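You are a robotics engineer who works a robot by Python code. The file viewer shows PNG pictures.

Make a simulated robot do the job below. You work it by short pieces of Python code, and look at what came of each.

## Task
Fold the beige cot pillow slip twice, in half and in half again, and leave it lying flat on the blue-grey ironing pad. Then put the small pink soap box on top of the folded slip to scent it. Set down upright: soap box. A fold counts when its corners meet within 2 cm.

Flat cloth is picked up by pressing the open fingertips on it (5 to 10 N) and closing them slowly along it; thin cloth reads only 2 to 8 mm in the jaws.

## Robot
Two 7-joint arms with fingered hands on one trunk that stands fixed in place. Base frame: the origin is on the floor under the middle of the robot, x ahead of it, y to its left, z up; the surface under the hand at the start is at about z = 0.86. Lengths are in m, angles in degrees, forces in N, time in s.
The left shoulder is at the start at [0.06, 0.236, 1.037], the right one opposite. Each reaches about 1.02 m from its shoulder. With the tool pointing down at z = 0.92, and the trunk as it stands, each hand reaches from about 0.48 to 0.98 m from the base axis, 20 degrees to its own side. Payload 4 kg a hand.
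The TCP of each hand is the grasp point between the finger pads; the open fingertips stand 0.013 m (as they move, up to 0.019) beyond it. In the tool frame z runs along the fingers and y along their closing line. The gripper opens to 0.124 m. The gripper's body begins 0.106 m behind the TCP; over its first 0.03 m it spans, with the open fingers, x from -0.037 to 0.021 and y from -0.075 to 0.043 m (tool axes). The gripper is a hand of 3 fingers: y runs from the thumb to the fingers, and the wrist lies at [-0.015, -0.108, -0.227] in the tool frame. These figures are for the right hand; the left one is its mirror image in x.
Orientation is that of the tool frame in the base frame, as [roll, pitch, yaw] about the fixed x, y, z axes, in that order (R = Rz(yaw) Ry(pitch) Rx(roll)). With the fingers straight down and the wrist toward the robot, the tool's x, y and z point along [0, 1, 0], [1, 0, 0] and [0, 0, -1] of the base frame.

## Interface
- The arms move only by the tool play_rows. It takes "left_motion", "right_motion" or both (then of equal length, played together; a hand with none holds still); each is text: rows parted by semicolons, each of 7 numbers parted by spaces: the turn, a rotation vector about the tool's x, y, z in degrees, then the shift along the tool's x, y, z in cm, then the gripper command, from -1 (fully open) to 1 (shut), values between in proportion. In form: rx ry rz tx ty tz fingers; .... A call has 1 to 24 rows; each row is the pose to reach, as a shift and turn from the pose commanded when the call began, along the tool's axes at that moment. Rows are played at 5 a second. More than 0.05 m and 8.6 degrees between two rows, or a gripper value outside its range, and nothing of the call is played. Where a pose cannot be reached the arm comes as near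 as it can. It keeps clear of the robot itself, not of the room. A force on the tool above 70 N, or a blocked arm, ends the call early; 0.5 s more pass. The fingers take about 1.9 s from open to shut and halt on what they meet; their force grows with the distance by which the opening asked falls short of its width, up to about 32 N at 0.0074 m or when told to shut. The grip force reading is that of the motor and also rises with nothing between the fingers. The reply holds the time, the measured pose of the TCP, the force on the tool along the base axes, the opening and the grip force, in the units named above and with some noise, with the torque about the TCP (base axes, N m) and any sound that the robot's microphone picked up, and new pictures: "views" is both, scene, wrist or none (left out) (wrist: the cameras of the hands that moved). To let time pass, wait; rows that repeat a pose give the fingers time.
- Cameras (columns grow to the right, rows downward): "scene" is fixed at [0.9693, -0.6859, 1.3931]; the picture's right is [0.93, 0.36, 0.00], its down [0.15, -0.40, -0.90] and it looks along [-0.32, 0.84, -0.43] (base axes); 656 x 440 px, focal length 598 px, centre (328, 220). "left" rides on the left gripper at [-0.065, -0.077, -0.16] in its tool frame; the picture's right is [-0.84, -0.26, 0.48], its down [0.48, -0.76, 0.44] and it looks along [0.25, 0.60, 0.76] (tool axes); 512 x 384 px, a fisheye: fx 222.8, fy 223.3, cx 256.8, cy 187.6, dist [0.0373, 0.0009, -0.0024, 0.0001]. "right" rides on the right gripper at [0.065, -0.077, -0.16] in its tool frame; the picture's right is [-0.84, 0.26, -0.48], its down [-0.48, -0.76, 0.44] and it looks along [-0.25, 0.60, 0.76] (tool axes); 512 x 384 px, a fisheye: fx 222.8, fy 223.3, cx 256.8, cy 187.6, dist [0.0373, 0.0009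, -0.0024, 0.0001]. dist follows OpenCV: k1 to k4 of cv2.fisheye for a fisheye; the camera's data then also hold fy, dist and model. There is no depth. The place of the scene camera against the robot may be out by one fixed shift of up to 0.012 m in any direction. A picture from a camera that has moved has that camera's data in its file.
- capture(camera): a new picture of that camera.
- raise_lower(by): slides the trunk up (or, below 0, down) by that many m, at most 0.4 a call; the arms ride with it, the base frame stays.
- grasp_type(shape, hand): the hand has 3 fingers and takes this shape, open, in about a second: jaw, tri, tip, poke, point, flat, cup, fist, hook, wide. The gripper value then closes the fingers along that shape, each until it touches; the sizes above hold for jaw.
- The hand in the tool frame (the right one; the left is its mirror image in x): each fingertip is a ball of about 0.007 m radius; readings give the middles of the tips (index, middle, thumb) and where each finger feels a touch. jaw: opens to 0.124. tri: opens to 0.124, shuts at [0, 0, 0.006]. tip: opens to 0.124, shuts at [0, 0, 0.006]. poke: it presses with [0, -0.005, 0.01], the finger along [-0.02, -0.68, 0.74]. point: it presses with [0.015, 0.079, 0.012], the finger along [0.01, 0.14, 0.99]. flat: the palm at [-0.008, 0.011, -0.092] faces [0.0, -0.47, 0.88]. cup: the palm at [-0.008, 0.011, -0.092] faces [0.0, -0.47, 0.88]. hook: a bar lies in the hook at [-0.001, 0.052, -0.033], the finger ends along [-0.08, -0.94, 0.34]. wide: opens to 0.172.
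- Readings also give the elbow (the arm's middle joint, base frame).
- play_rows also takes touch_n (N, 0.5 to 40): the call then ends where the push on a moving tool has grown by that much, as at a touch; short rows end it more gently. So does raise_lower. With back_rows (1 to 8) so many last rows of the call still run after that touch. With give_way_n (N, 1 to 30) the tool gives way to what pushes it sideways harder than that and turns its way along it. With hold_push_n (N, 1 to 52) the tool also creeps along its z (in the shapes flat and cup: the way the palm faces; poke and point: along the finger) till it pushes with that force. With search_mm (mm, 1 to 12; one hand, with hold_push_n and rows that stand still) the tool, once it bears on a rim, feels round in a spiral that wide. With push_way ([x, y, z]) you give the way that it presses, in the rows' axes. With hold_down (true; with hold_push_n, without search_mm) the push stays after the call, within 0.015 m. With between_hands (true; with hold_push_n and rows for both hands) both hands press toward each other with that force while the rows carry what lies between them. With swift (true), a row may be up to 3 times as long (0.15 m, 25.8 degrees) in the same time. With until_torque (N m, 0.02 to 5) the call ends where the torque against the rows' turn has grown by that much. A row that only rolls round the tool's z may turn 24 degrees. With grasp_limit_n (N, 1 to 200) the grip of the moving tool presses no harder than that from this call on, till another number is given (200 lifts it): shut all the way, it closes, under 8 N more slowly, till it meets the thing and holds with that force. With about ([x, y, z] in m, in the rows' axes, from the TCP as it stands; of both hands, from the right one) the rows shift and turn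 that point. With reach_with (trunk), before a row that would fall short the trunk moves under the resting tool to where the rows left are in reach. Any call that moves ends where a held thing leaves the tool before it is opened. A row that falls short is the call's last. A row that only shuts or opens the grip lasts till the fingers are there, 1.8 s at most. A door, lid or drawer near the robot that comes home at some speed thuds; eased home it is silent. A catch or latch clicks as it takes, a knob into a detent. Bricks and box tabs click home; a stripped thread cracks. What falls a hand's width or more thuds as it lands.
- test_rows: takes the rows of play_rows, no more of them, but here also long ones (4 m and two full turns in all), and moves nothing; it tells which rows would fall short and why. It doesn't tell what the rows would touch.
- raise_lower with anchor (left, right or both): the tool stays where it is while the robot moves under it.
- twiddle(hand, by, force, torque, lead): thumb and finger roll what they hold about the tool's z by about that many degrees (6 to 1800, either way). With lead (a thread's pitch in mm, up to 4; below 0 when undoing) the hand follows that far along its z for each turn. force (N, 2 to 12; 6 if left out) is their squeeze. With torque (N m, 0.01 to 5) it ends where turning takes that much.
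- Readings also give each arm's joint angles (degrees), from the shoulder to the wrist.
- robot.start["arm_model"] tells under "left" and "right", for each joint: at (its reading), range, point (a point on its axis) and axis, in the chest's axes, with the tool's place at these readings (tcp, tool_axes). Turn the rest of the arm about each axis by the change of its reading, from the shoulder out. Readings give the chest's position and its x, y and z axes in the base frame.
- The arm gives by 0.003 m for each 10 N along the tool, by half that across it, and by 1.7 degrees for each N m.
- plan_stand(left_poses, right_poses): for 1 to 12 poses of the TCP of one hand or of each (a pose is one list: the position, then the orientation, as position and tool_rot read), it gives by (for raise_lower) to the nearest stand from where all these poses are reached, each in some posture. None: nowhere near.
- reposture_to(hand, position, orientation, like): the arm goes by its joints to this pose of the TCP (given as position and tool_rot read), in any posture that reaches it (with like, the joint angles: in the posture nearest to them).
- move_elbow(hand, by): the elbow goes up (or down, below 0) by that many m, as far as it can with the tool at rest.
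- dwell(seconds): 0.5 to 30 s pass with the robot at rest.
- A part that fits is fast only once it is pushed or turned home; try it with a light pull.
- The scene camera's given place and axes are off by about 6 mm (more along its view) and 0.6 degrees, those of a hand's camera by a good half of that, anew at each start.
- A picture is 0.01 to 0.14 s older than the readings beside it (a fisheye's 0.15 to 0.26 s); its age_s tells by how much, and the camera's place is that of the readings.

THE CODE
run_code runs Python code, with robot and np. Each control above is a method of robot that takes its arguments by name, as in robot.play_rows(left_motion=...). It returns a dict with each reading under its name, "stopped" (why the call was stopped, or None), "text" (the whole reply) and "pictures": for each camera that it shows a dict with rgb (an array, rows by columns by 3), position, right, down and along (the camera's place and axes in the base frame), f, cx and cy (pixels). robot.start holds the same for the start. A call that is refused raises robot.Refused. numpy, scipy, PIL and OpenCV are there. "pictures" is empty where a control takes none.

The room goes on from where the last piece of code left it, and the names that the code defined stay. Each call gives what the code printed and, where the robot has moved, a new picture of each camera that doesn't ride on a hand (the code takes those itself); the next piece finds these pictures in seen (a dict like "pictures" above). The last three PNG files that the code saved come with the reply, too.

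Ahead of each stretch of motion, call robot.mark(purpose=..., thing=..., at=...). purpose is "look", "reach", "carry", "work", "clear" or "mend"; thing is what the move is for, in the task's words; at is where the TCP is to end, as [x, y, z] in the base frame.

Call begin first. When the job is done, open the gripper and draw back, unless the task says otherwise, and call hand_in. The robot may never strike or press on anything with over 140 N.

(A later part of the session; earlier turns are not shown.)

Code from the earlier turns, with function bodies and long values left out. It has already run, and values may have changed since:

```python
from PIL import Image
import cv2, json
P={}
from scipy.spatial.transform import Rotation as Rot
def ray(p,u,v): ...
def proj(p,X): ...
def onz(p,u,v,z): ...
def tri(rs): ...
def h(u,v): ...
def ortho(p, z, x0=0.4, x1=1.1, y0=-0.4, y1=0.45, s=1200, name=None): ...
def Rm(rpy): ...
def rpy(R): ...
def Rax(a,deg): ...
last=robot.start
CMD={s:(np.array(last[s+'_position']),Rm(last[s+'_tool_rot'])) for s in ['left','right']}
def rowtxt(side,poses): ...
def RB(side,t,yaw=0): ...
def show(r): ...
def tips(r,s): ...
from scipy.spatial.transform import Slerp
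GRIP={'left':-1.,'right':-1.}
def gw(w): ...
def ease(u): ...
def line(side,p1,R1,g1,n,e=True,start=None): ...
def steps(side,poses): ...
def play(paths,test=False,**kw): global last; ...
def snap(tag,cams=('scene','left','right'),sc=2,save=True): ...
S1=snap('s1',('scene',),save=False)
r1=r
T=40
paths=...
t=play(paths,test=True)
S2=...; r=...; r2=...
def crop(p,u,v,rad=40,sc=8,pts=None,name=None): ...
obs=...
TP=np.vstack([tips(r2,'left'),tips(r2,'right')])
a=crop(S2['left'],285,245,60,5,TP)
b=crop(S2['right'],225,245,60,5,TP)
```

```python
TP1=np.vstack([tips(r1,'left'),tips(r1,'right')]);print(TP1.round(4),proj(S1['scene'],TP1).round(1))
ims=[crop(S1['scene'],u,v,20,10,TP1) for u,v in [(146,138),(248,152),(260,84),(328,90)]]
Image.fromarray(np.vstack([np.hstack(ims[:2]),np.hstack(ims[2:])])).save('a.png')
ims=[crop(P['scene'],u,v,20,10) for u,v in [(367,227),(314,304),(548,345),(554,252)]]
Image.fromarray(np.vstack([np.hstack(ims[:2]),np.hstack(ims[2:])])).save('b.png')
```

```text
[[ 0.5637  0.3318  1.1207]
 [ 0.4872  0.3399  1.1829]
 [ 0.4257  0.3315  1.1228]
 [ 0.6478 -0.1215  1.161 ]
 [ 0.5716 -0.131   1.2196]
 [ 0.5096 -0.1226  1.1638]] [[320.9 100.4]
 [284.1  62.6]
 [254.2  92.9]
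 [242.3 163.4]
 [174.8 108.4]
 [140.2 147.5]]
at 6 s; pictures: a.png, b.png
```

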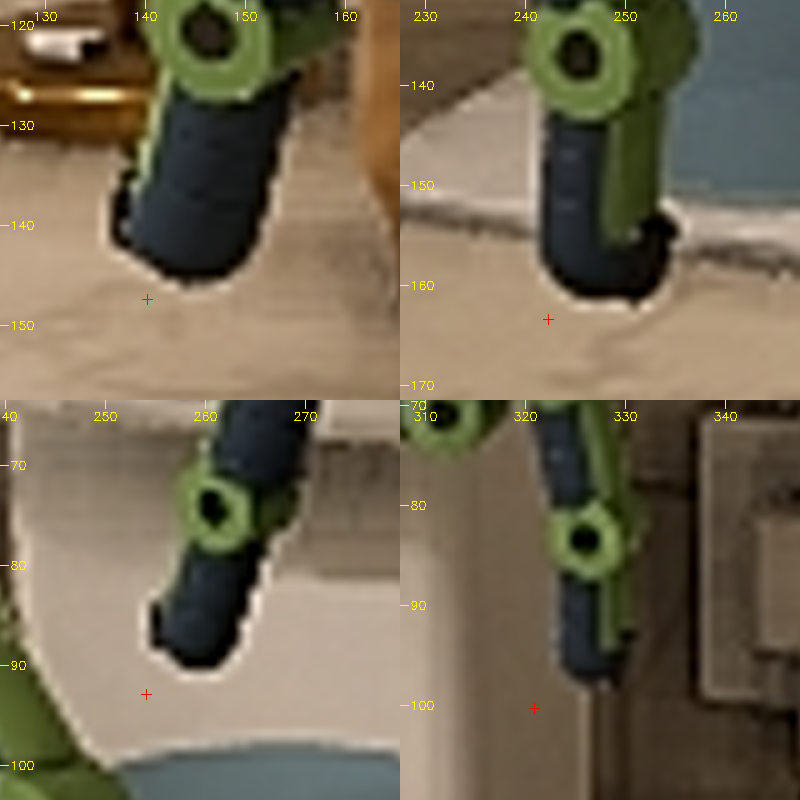

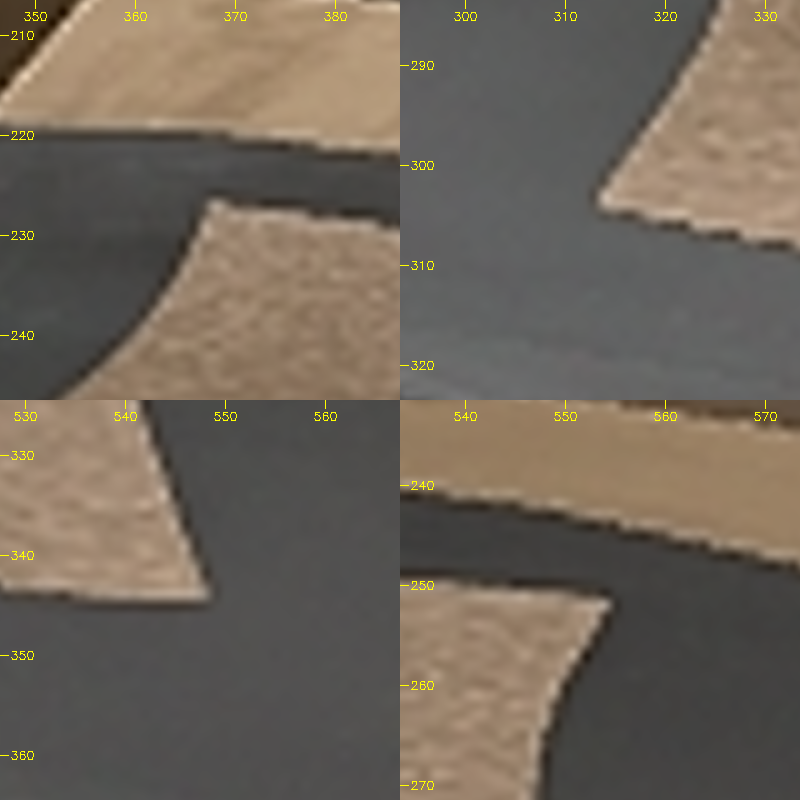

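```python
from scipy.optimize import least_squares
Xs=np.array([TP1[0],TP1[2],TP1[3],TP1[5],TP[0],TP[2],TP[3],TP[5],[0.6591,0.3114,0.872],[0.660,0.028,0.872],[0.999,0.051,0.872],[0.994,0.334,0.872]])
Us=np.array([(326.8,94),(259.5,86.3),(247.8,155.3),(144.8,139.3),(365.5,219),(375.5,207.5),(334.3,257),(320.5,275.5),(367.5,226.5),(312.8,304.2),(548.6,344.7),(554.8,251.3)])
def adj(p,x):
    q=dict(p);R=Rot.from_rotvec(x[3:6]).as_matrix()
    q['position']=p['position']+x[:3]
    for k in ['right','down','along']: q[k]=R@p[k]
    return q
f=lambda x: np.r_[(proj(adj(P['scene'],x),Xs)-Us).ravel()/0.8,x[:3]/0.01,x[3:]/0.012]
XS=least_squares(f,np.zeros(6)).x;print(XS.round(4),(proj(adj(P['scene'],XS),Xs)-Us).round(1))
def snap(tag,cams=('scene','left','right'),sc=2,save=True):
    out={}
    for c in cams:
        p=robot.capture(camera=c)['pictures'][c]
        if c=='scene': p=adj(p,XS)
        out[c]=p
        if save:
            im=Image.fromarray(p['rgb'])
            if c=='scene': im=im.crop((200,130,656,440)).resize((456*3,310*3),Image.LANCZOS)
            else: im=im.resize((im.width*sc,im.height*sc),Image.LANCZOS)
            im.save(f'{tag}_{c}.png')
    return out
SC0=adj(P['scene'],XS)
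ortho(SC0,0.872,0.55,1.1,-0.2,0.42,1600,'a.png');
for u in Us[8:]: print(onz(SC0,*u,0.872).round(4))
```

```text
[-0.0059  0.0053 -0.0106 -0.0057  0.0044  0.0045] [[-0.5 -0.7]
 [-0.6  0. ]
 [ 0.1 -0.5]
 [-0.4  0.2]
 [ 0.6 -1.1]
 [ 0.1 -0.7]
 [ 0.1  0.2]
 [ 0.3  0.3]
 [ 2.   1.4]
 [ 0.7  0.5]
 [-0.9  0. ]
 [-1.3  0.6]]
[0.6537 0.3158 0.872 ]
[0.6585 0.0288 0.872 ]
[1.0001 0.0515 0.872 ]
[0.9961 0.3373 0.872 ]
at 6 s; pictures: a.png
```

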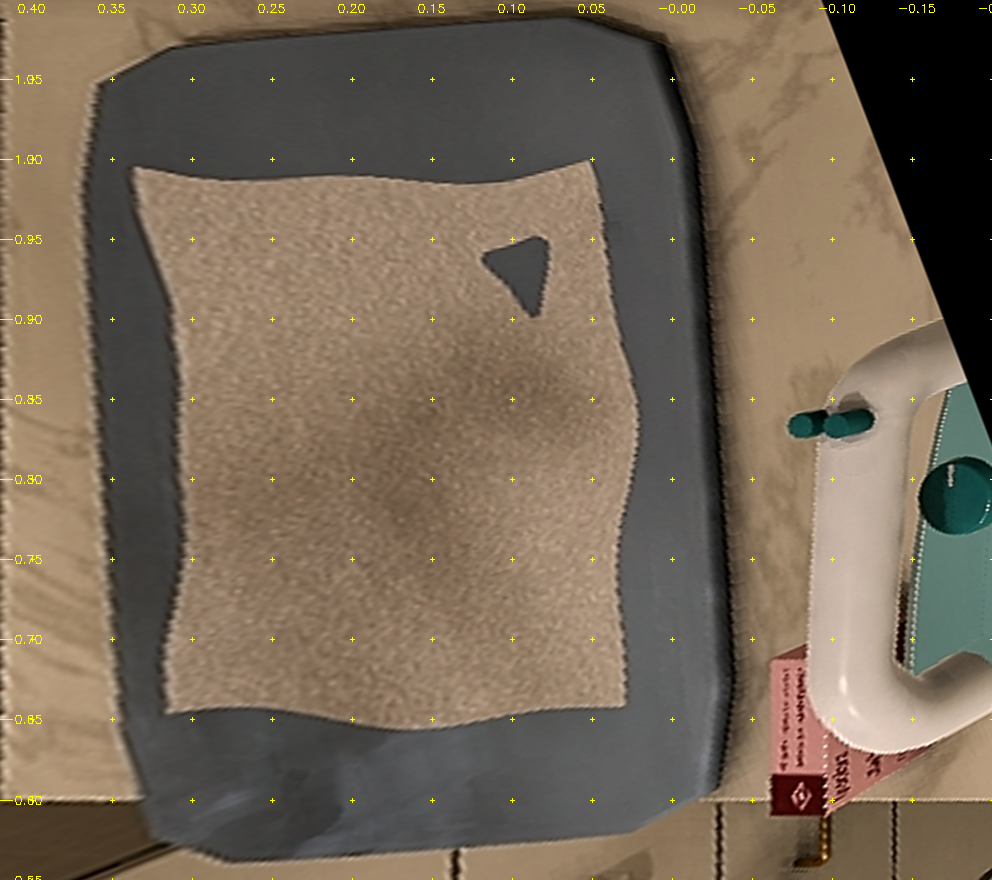

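```python
RL=Rax([1,0,0],2.5)@RB('left',T); RR=Rax([1,0,0],-1.5)@RB('right',T)
g=gw(0.041)
pl=line('left',(0.6705,0.2705,0.891),RL,g,6,e=False); pr=line('right',(0.6735,0.0695,0.891),RR,g,6,e=False)
for z in np.arange(0.8895,0.8785,-0.0015):
    pl.append((np.array([0.6705,0.2705,z]),RL,g)); pr.append((np.array([0.6735,0.0695,z]),RR,g))
paths={'left':pl,'right':pr}
t=play(paths,test=True)
if t['text'].startswith('every row'):
    r=play(paths,touch_n=3); print(r['text'])
    print(tips(r,'left').round(4),tips(r,'right').round(4))
    S3=snap('s3')
```

```text
{'left': (np.float64(0.0057), np.float64(0.42)), 'right': (np.float64(0.0058), np.float64(0.25))}
every row is in reach
left fingertips at the last pose, as now bent (base frame): [[0.675, 0.243, 0.876], [0.641, 0.275, 0.932], [0.675, 0.302, 0.877]]
right fingertips at the last pose, as now bent (base frame): [[0.675, 0.097, 0.876], [0.641, 0.065, 0.932], [0.676, 0.039, 0.875]]
time_s: 10.0
left_position: [0.6724, 0.2706, 0.8835]
left_tool_rot: [-177.0, -40.3, -1.6]
left_contact_force: [0.2, 0.5, 1.3]
left_torque: [0.0, -0.03, -0.01]
left_width: 0.0416
left_grasp_force: 0.1
left_shape: tip
left_fingertips: [[0.0004, 0.0274, 0.0046], [0.009, -0.0058, -0.058], [-0.0002, -0.03, 0.0071]]
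left_touch: [[-0.0023, 0.0273, 0.0127], -, -]
left_joint angles: [30.5, 28.6, 21.1, 112.4, 52.2, 20.7, -171.2]
left_elbow: [0.2572, 0.4423, 1.3139]
right_position: [0.6715, 0.0698, 0.8857]
right_tool_rot: [-178.3, 40.1, -179.0]
right_contact_force: [-0.6, -1.1, 2.4]
right_torque: [-0.08, -0.02, -0.02]
right_width: 0.0415
right_grasp_force: 0.0
right_shape: tip
right_fingertips: [[0.0001, 0.028, 0.0057], [-0.0086, -0.0066, -0.0587], [-0.0002, -0.0293, 0.0076]]
right_joint angles: [-44.9, 46.5, -28.6, 107.8, -62.8, -24.0, -10.4]
right_elbow: [0.2925, -0.124, 1.343]
left joints allow a turn about the tool's z of: [240.0, -150.0]
right joints allow a turn about the tool's z of: [360.0, 0.0]
trunk travel left (down, up): [-0.4, 0.19]
chest position: [0.0021, 0.001, 1.0375]
chest axes: [[1.0, 0.0, -0.002], [0.0, 1.0, -0.001], [0.002, 0.001, 1.0]]
stopped in row 14 (right hand): the force on the tool changed by as much as was asked; the commanded pose now lies on the row's line, as far along as the tool got
[[0.6758 0.2434 0.8792]
 [0.6417 0.2742 0.9337]
 [0.6767 0.3008 0.8792]] [[0.6751 0.0977 0.8806]
 [0.6402 0.0644 0.9363]
 [0.6765 0.0404 0.8807]]
at 10 s; pictures: scene, s3_scene.png, s3_left.png, s3_right.png
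```

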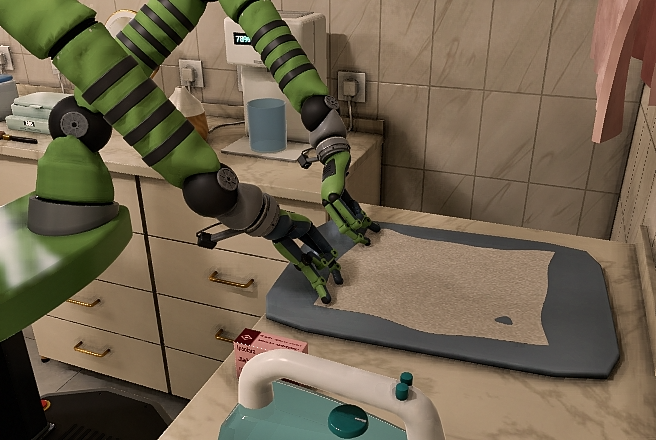

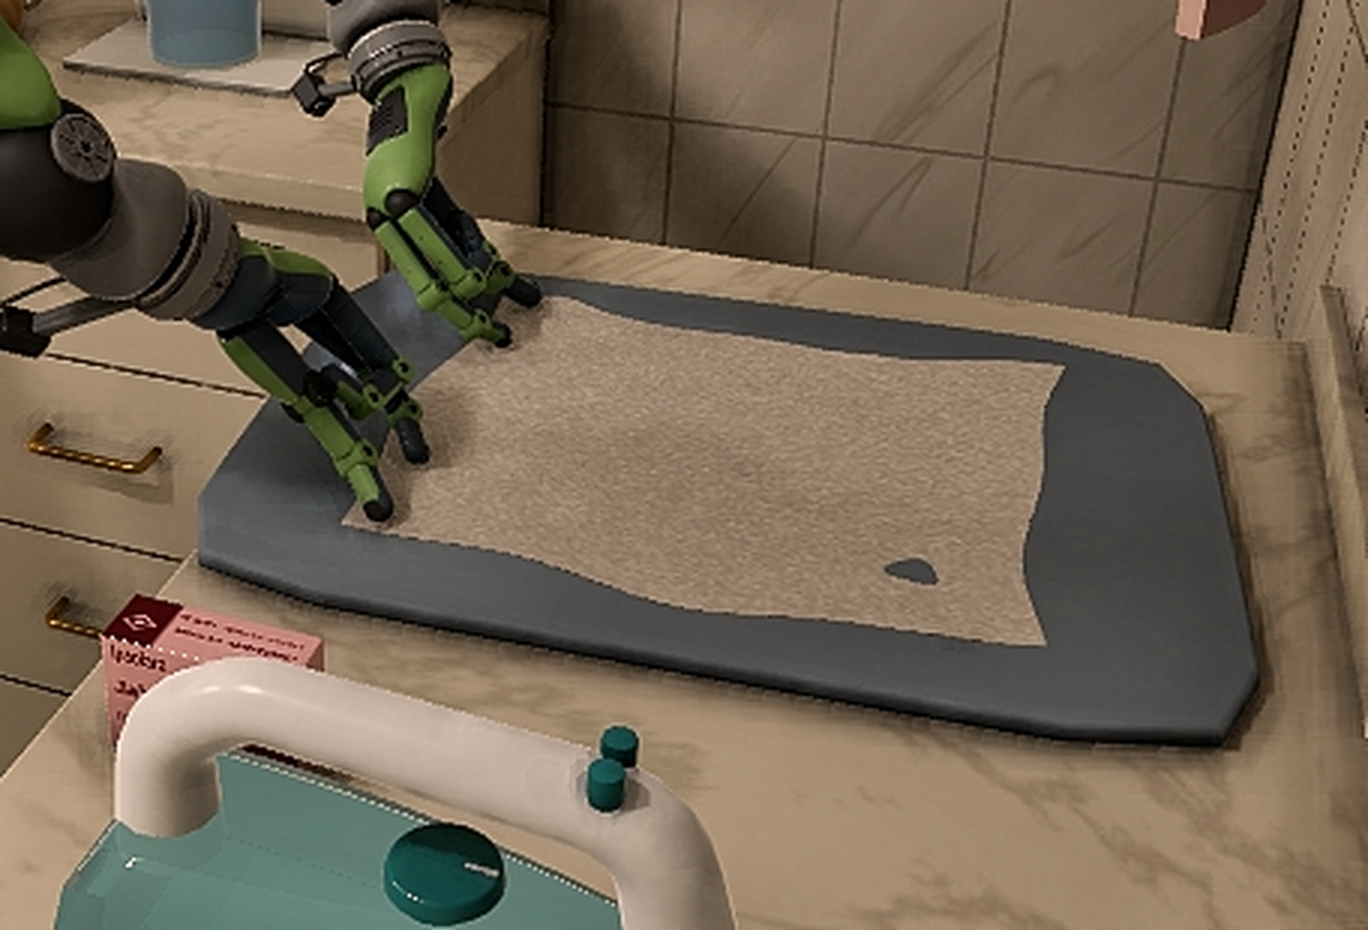

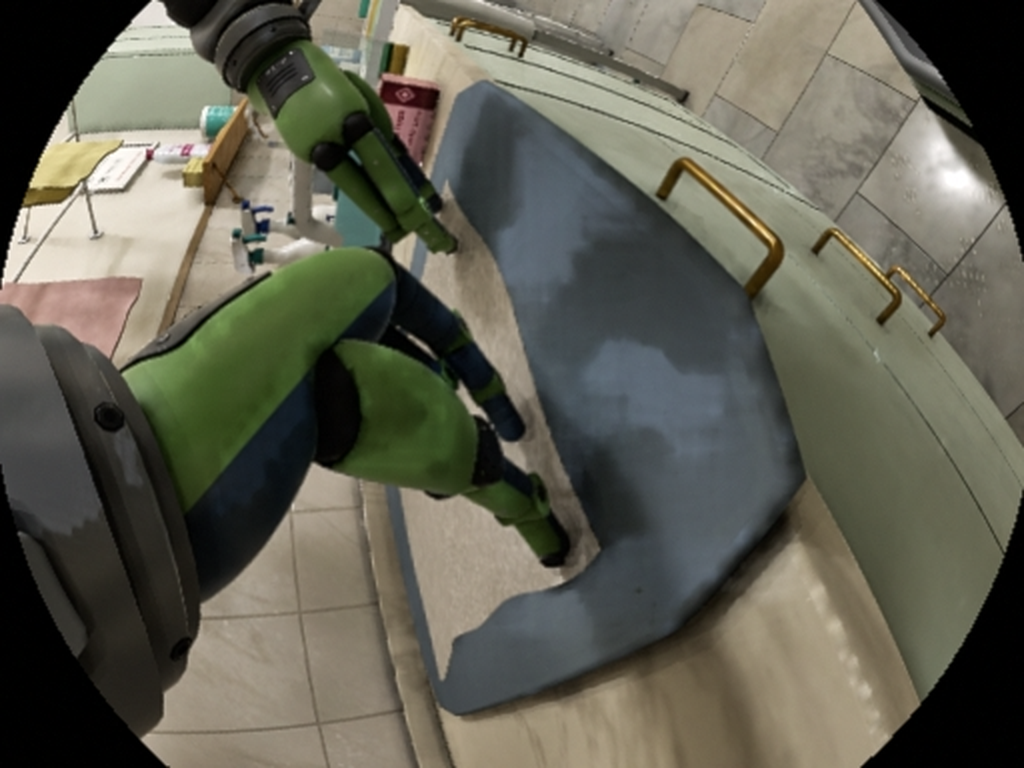

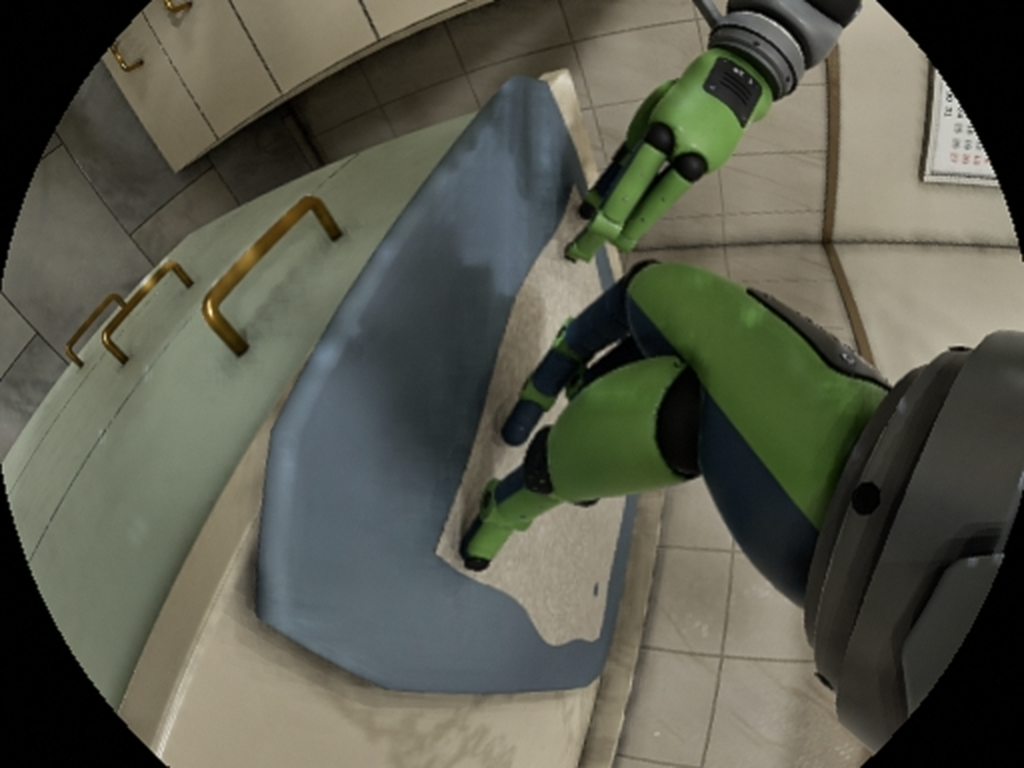

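```python
robot.mark(purpose='work',thing='beige cot pillow slip: pinch up both near corners',at=[0.672,0.09,0.884])
CMD['left']=(CMD['left'][0],RL);CMD['right']=(CMD['right'][0],RR)
paths={}
for s,sg in [('left',-1),('right',1)]:
    p0,R0=CMD[s]; ps=[(p0,R0,gw(0.041))]*4
    n=12
    for k in range(1,n+1):
        w=0.041*(1-k/n)
        ps.append((p0+np.array([0,sg*0.0195*k/n,0]),R0,gw(w)))
    ps+= [ps[-1]]*2
    paths[s]=ps
r=play(paths,hold_push_n=5.5,grasp_limit_n=15); print(r['text'])
print(tips(r,'left').round(4),tips(r,'right').round(4))
S4=snap('s4')
```

```text
time_s: 11.9
left_position: [0.6736, 0.2701, 0.8838]
left_tool_rot: [-176.6, -40.5, -1.8]
left_contact_force: [1.2, -0.5, 2.2]
left_torque: [-0.01, -0.01, 0.0]
left_width: 0.0332
left_grasp_force: 0.0
left_shape: tip
left_fingertips: [[0.0005, 0.0229, 0.005], [0.0095, -0.0063, -0.0588], [-0.0011, -0.0242, 0.0075]]
left_touch: [[-0.0023, 0.0231, 0.0131], -, -]
left_joint angles: [30.3, 28.8, 21.2, 112.2, 52.0, 20.2, -171.1]
left_elbow: [0.26, 0.4439, 1.3151]
right_position: [0.673, 0.0709, 0.8857]
right_tool_rot: [-177.7, 40.2, -178.6]
right_contact_force: [0.4, 0.8, 1.5]
right_torque: [-0.04, 0.02, 0.01]
right_width: 0.0337
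right_grasp_force: 0.0
right_shape: tip
right_fingertips: [[-0.0002, 0.0222, 0.005], [-0.0094, -0.0058, -0.0604], [0.0003, -0.0265, 0.0079]]
right_joint angles: [-44.8, 46.7, -28.3, 107.3, -63.2, -23.4, -10.0]
right_elbow: [0.2945, -0.1273, 1.3406]
left joints allow a turn about the tool's z of: [240.0, -150.0]
right joints allow a turn about the tool's z of: [360.0, 0.0]
trunk travel left (down, up): [-0.401, 0.189]
chest position: [0.0022, 0.0011, 1.0374]
chest axes: [[1.0, 0.0001, -0.0019], [-0.0001, 1.0, -0.0011], [0.0019, 0.0011, 1.0]]
stopped in row 7 (right hand): the held thing left the tool; the commanded pose is now the measured one
[[0.6774 0.2474 0.8793]
 [0.6426 0.2739 0.9349]
 [0.6775 0.2946 0.8785]] [[0.6764 0.093  0.8813]
 [0.6412 0.0667 0.938 ]
 [0.6778 0.0442 0.8803]]
at 12 s; pictures: scene, s4_scene.png, s4_left.png, s4_right.png
```

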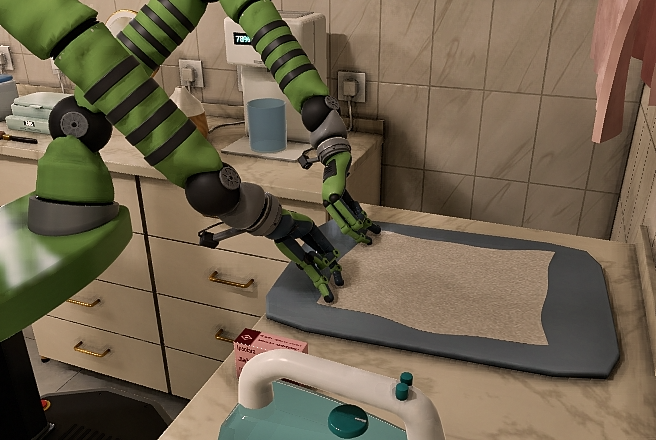

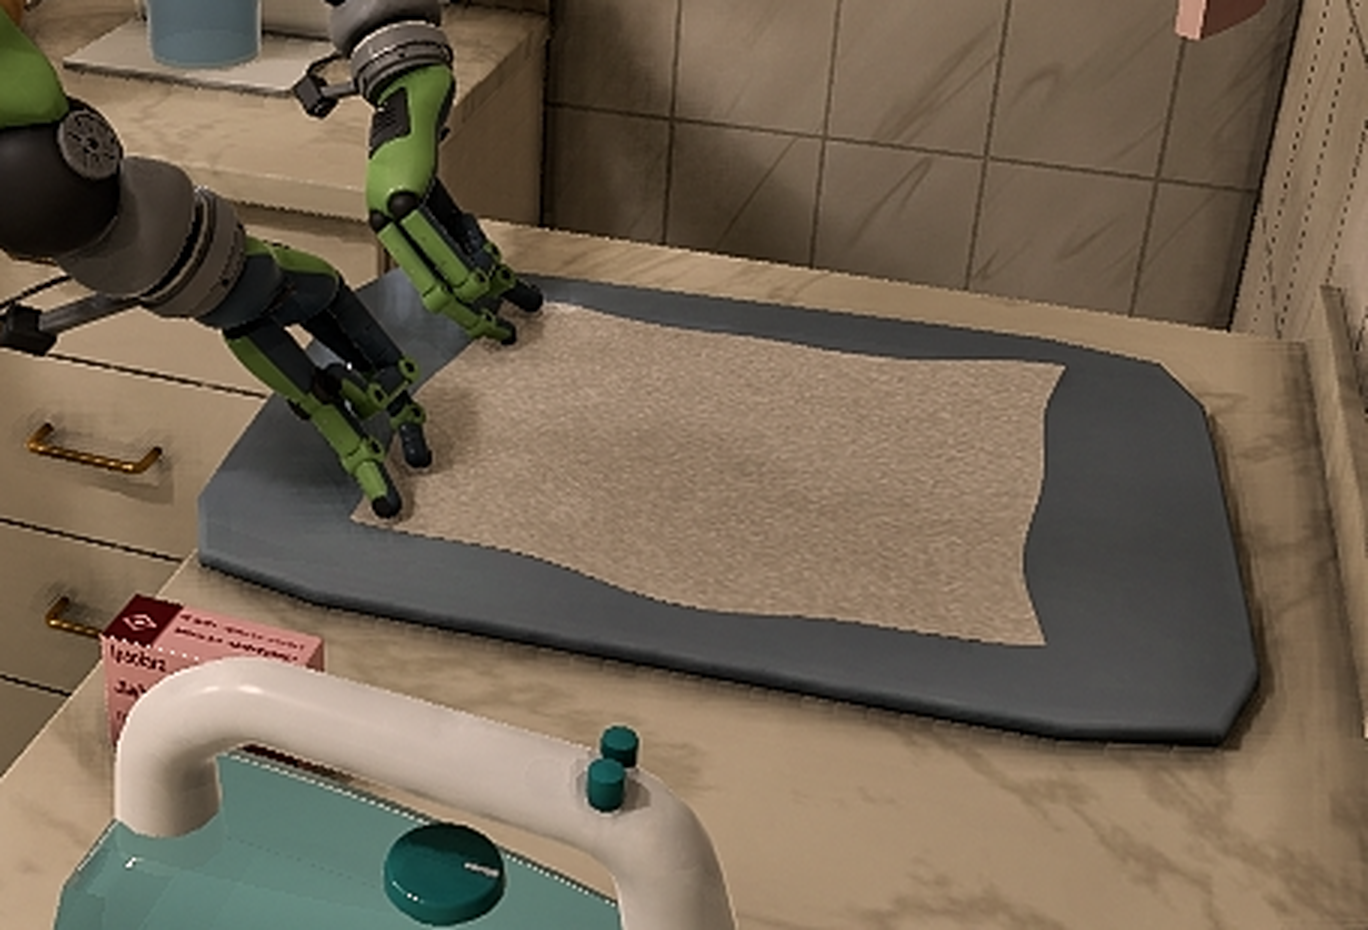

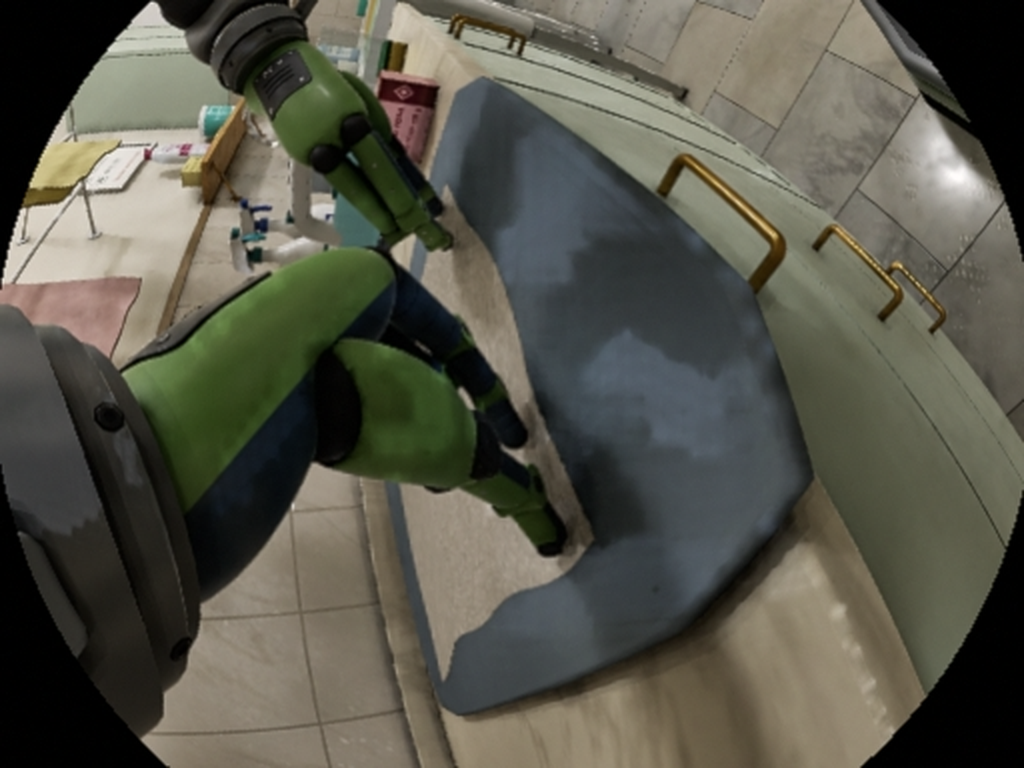

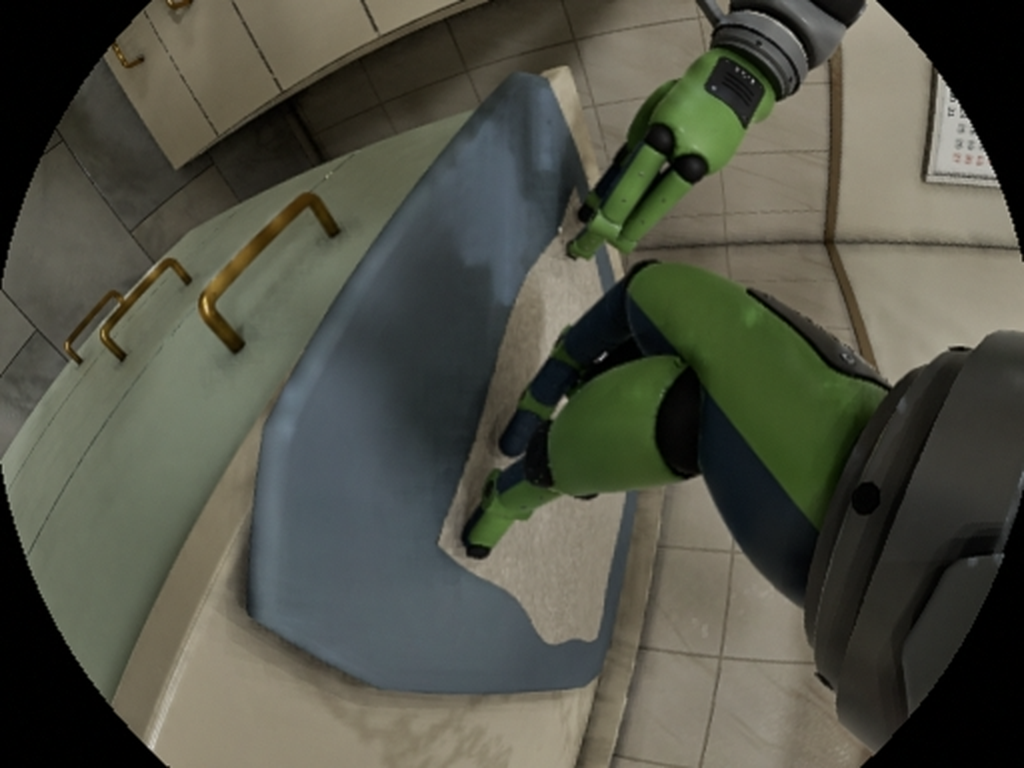

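```python
paths={}
for s,sg in [('left',-1),('right',1)]:
    p0,R0=CMD[s]; w0=0.0335; ps=[(p0,R0,gw(w0))]*4
    n=6
    for k in range(1,n+1):
        w=w0*(1-k/n)
        ps.append((p0+np.array([0,sg*0.016*k/n,0]),R0,gw(w)))
    ps+= [ps[-1]]*2
    paths[s]=ps
r=play(paths,hold_push_n=5.5,grasp_limit_n=15); print(r['text'])
print(tips(r,'left').round(4),tips(r,'right').round(4))
S5=snap('s5')
```

```text
time_s: 15.4
left_position: [0.677, 0.2563, 0.8849]
left_tool_rot: [-175.9, -40.9, -2.1]
left_contact_force: [-0.2, 1.5, 4.3]
left_mean force: [0.52, -0.32, 5.59]
left_torque: [0.1, -0.05, 0.03]
left_width: 0.0019
left_grasp_force: 15.1
left_shape: tip
left_fingertips: [[-0.0013, -0.0023, 0.0047], [0.0091, -0.0069, -0.0599], [-0.0009, -0.0144, 0.0083]]
left_joint angles: [29.5, 29.4, 22.2, 112.5, 52.5, 17.9, -170.8]
left_elbow: [0.2622, 0.4401, 1.3119]
right_position: [0.6783, 0.0868, 0.8876]
right_tool_rot: [-177.9, 40.5, -178.8]
right_contact_force: [3.4, 1.3, 6.6]
right_mean force: [0.46, -0.23, 4.66]
right_torque: [-0.01, -0.04, 0.01]
right_width: 0.0011
right_grasp_force: 15.6
right_shape: tip
right_fingertips: [[0.0052, 0.0003, 0.004], [-0.009, -0.0058, -0.0616], [0.0012, -0.01, 0.0084]]
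right_joint angles: [-45.2, 47.7, -27.3, 105.4, -62.8, -22.0, -9.2]
right_elbow: [0.296, -0.119, 1.3377]
left joints allow a turn about the tool's z of: [250.0, -150.0]
right joints allow a turn about the tool's z of: [360.0, 0.0]
trunk travel left (down, up): [-0.401, 0.189]
chest position: [0.002, 0.001, 1.0376]
chest axes: [[1.0, -0.0001, -0.0018], [0.0001, 1.0, -0.001], [0.0018, 0.001, 1.0]]
stopped in row 12 (left hand): the held thing left the tool; the commanded pose is now the measured one
[[0.6791 0.2589 0.8806]
 [0.6446 0.2601 0.9364]
 [0.6816 0.2711 0.8788]] [[0.6769 0.0869 0.8812]
 [0.6451 0.0826 0.9404]
 [0.6828 0.0766 0.8807]]
at 15 s; pictures: scene, s5_scene.png, s5_left.png, s5_right.png
```

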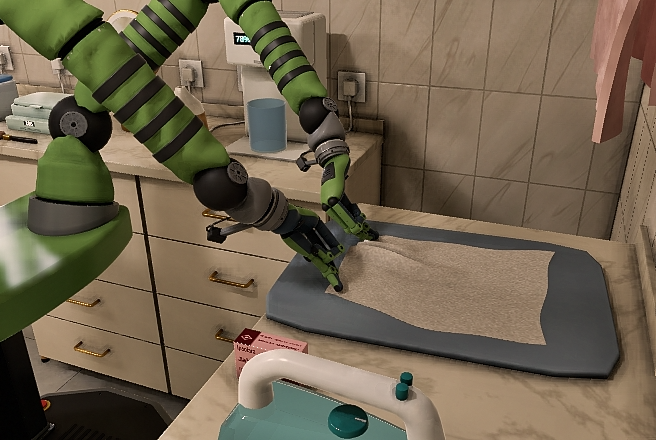

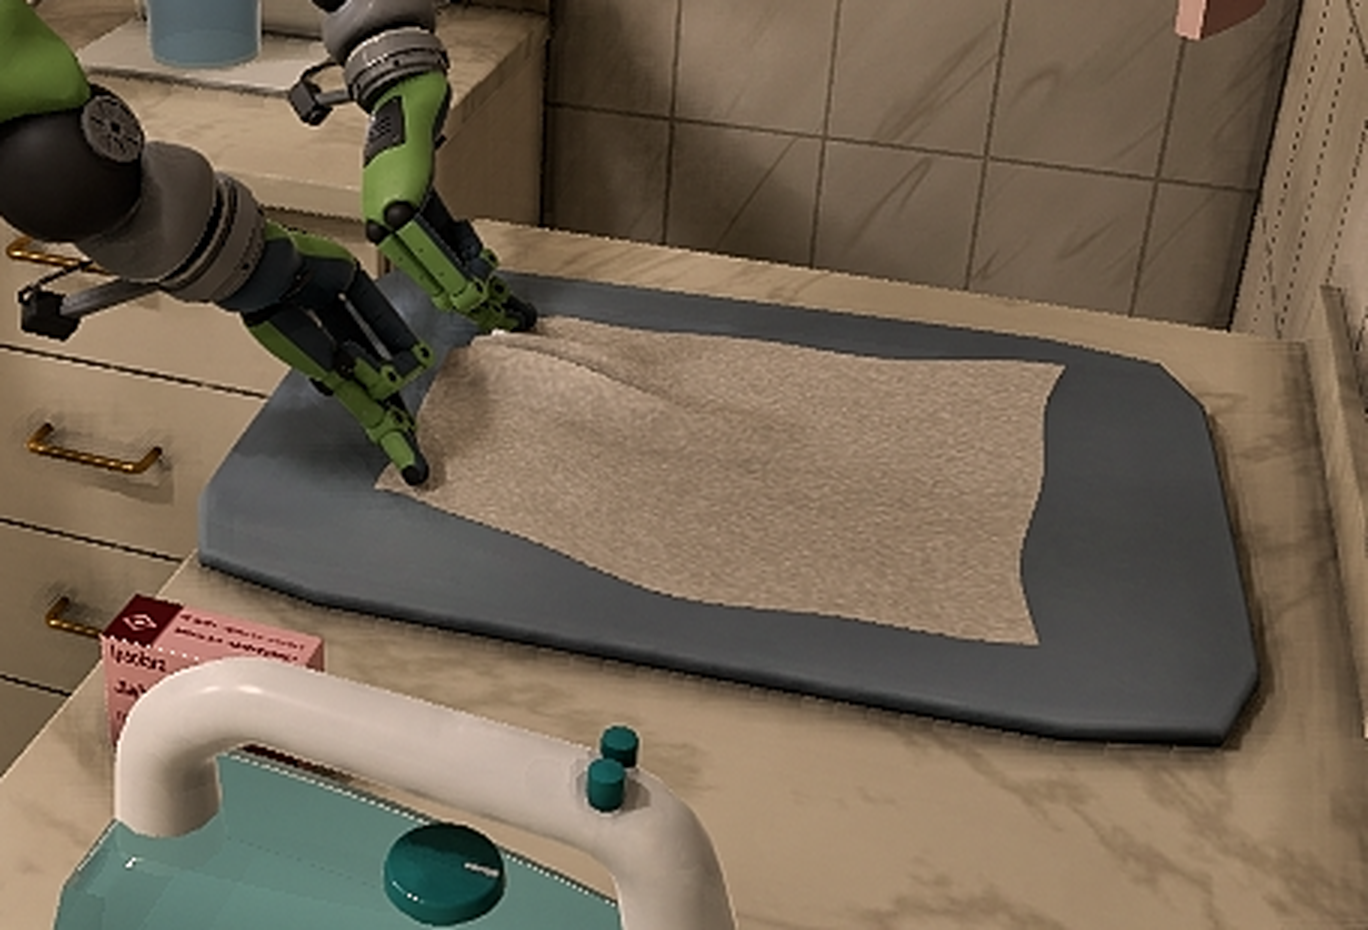

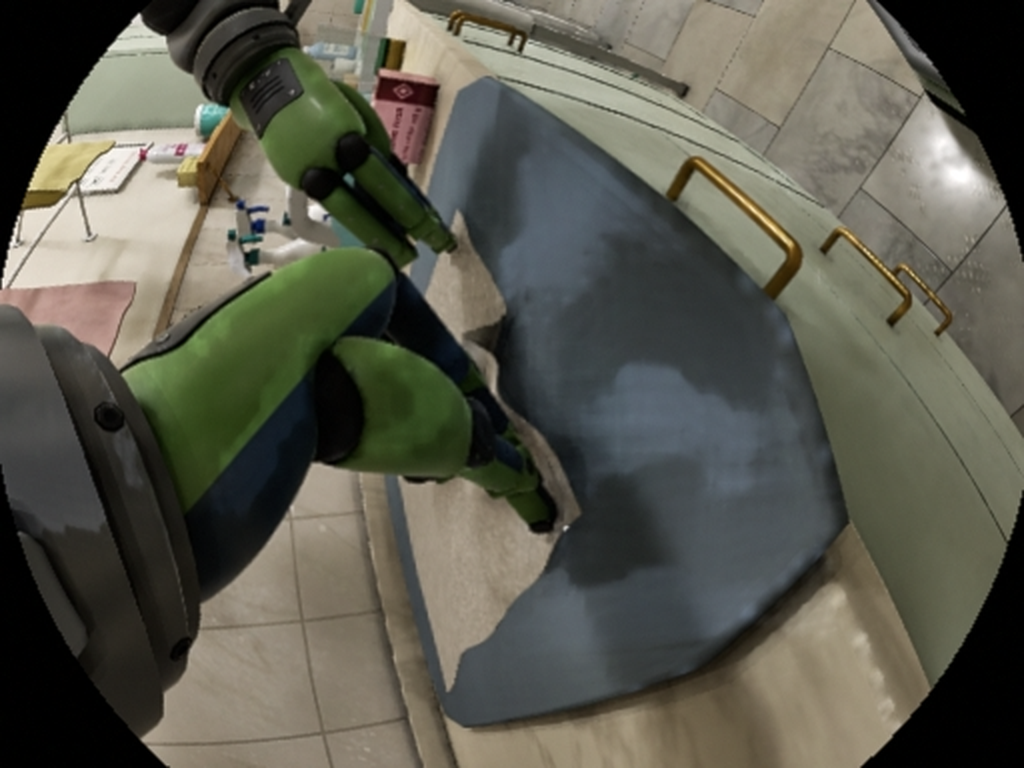

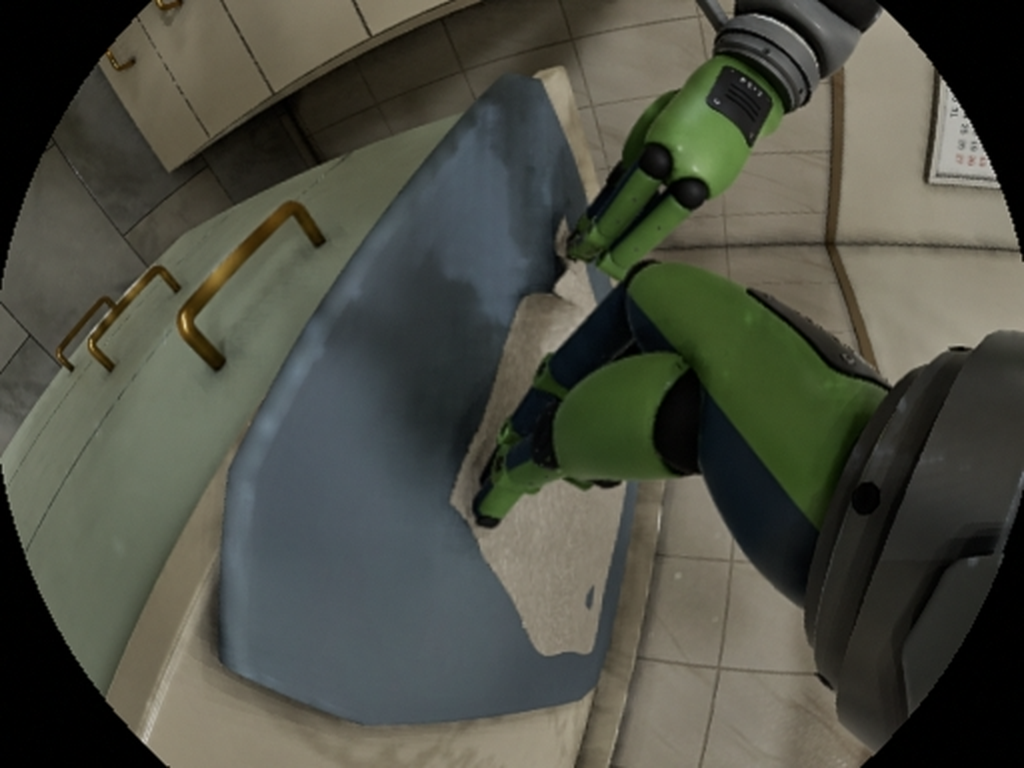

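```python
TP=np.vstack([tips(r,'left'),tips(r,'right')])
a=crop(S5['left'],255,200,100,5,TP);b=crop(S5['right'],265,190,100,5,TP)
Image.fromarray(a).save('a.png');Image.fromarray(b).save('b.png')
crop(S5['scene'],380,270,65,8,TP,'c.png');
```

```text
at 15 s; pictures: a.png, b.png, c.png
```

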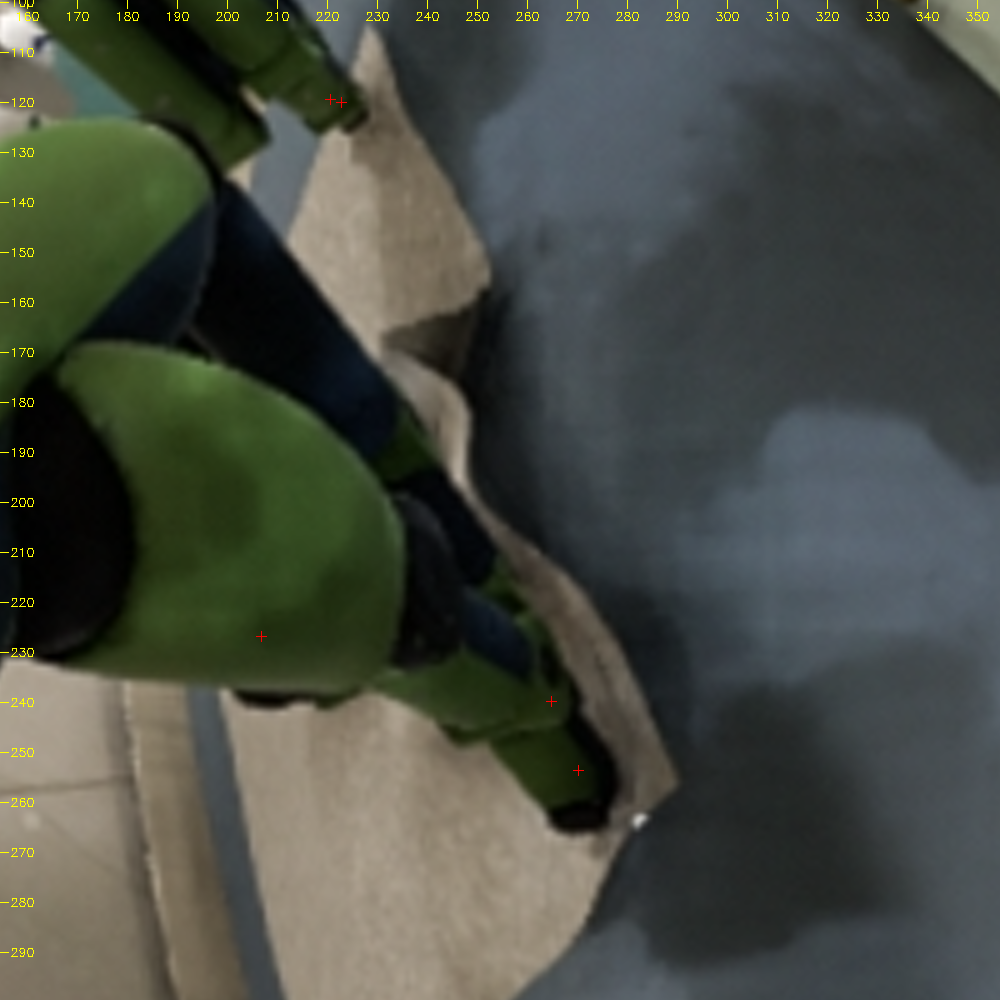

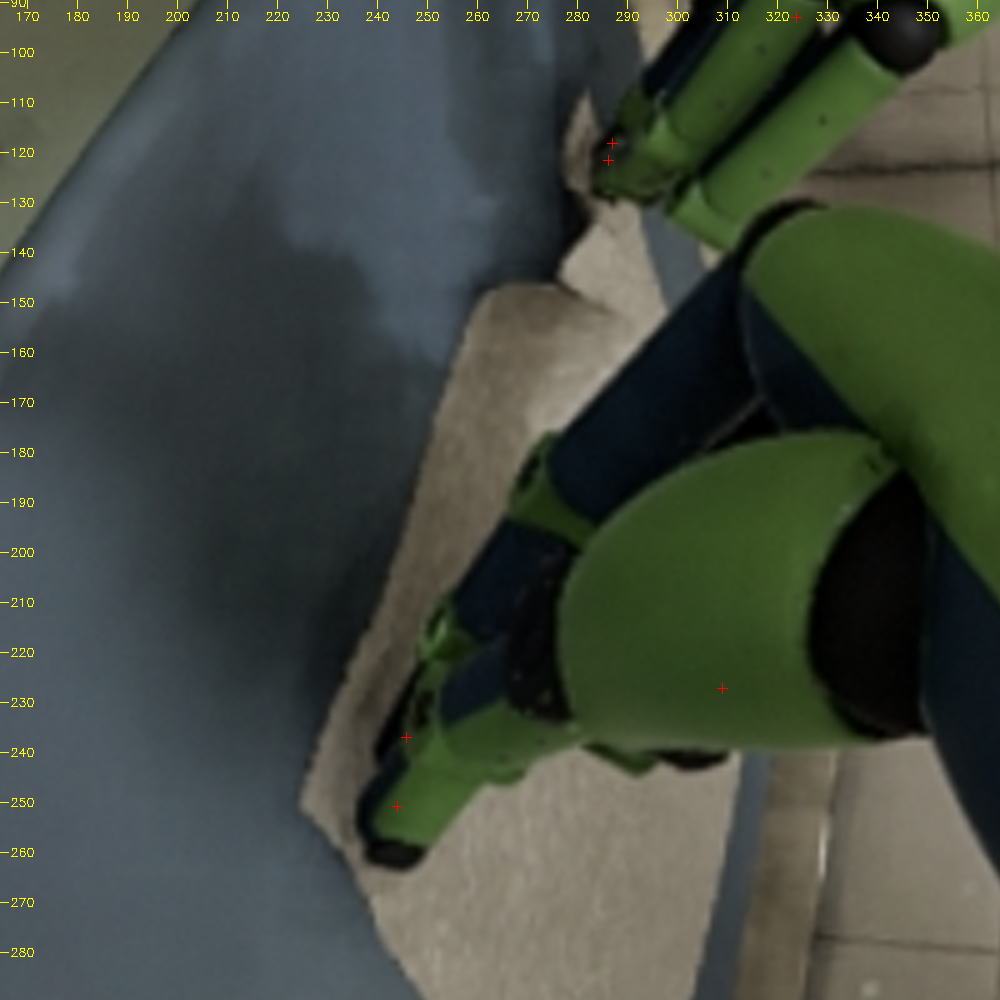

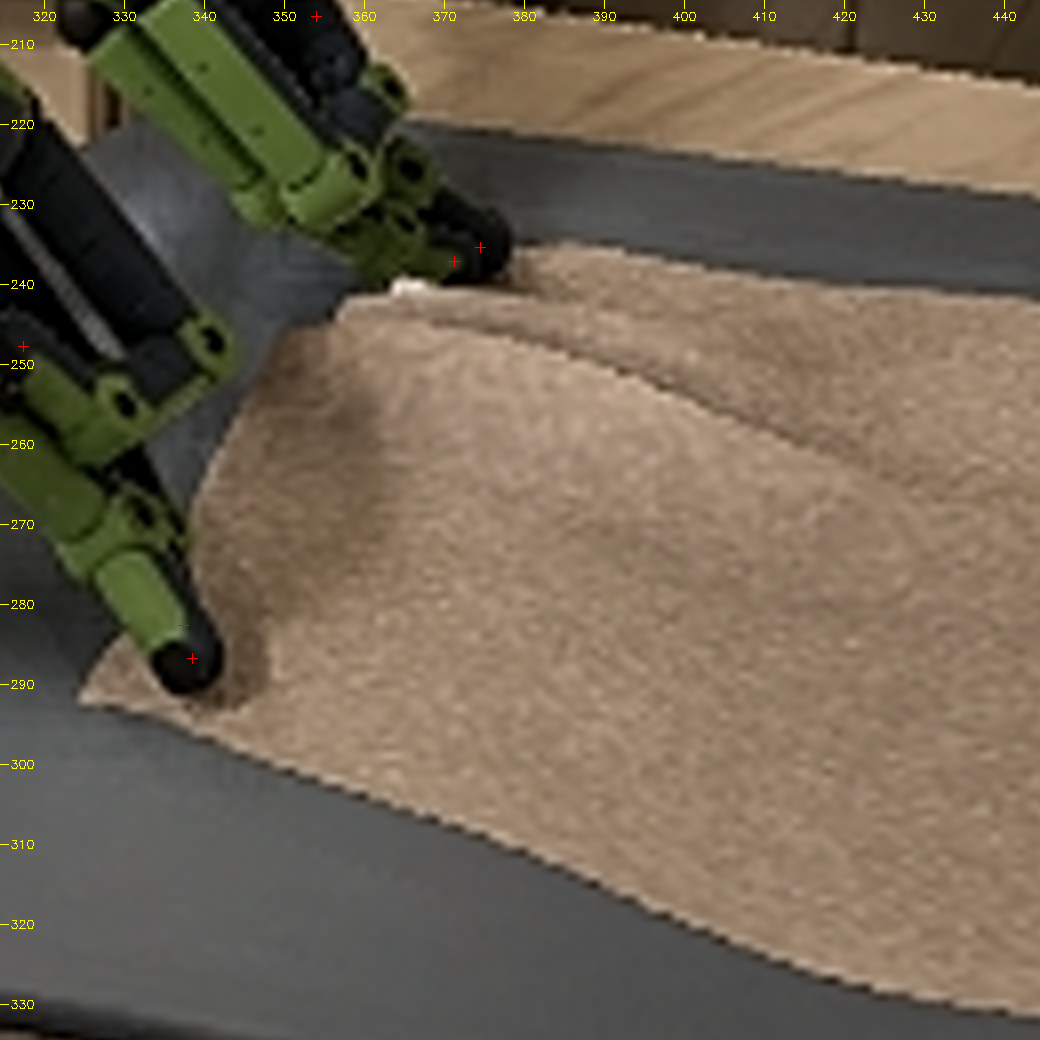

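```python
def planeimg(p,o,eu,ev,W,H,s,name=None):
    us=(np.arange(W)+.5)/s; vs=(np.arange(H)+.5)/s
    X=np.array(o)+np.tile(us,H)[:,None]*np.array(eu)+np.repeat(vs,W)[:,None]*np.array(ev)
    uv=proj(p,X).astype(np.float32)
    im=np.ascontiguousarray(cv2.remap(p['rgb'],uv[:,0].reshape(H,W),uv[:,1].reshape(H,W),cv2.INTER_CUBIC))
    im=(255*(im/255.)**0.7).astype(np.uint8)
    for k in range(0,int(W/s*100)):
        for j in range(0,int(H/s*100)):
            cv2.circle(im,(int(k*s/100),int(j*s/100)),2 if k%5==0 and j%5==0 else 1,(255,255,0),-1)
    if name: Image.fromarray(im).save(name)
    return im
a=planeimg(S5['left'],(0.657,0.30,0.92),(0,-1,0),(0,0,-1),1300,350,5000)
b=planeimg(S5['right'],(0.657,0.30,0.92),(0,-1,0),(0,0,-1),1300,350,5000)
Image.fromarray(np.vstack([a,b])).save('a.png')
ortho(S5['scene'],0.872,0.55,1.1,-0.2,0.42,1600,'b.png');
rr=robot.capture(camera='scene'); print(rr.keys()); print(rr['text'])
```

```text
dict_keys(['stopped', 'text', 'taken', 'pictures'])
taken
at 15 s; pictures: a.png, b.png
```

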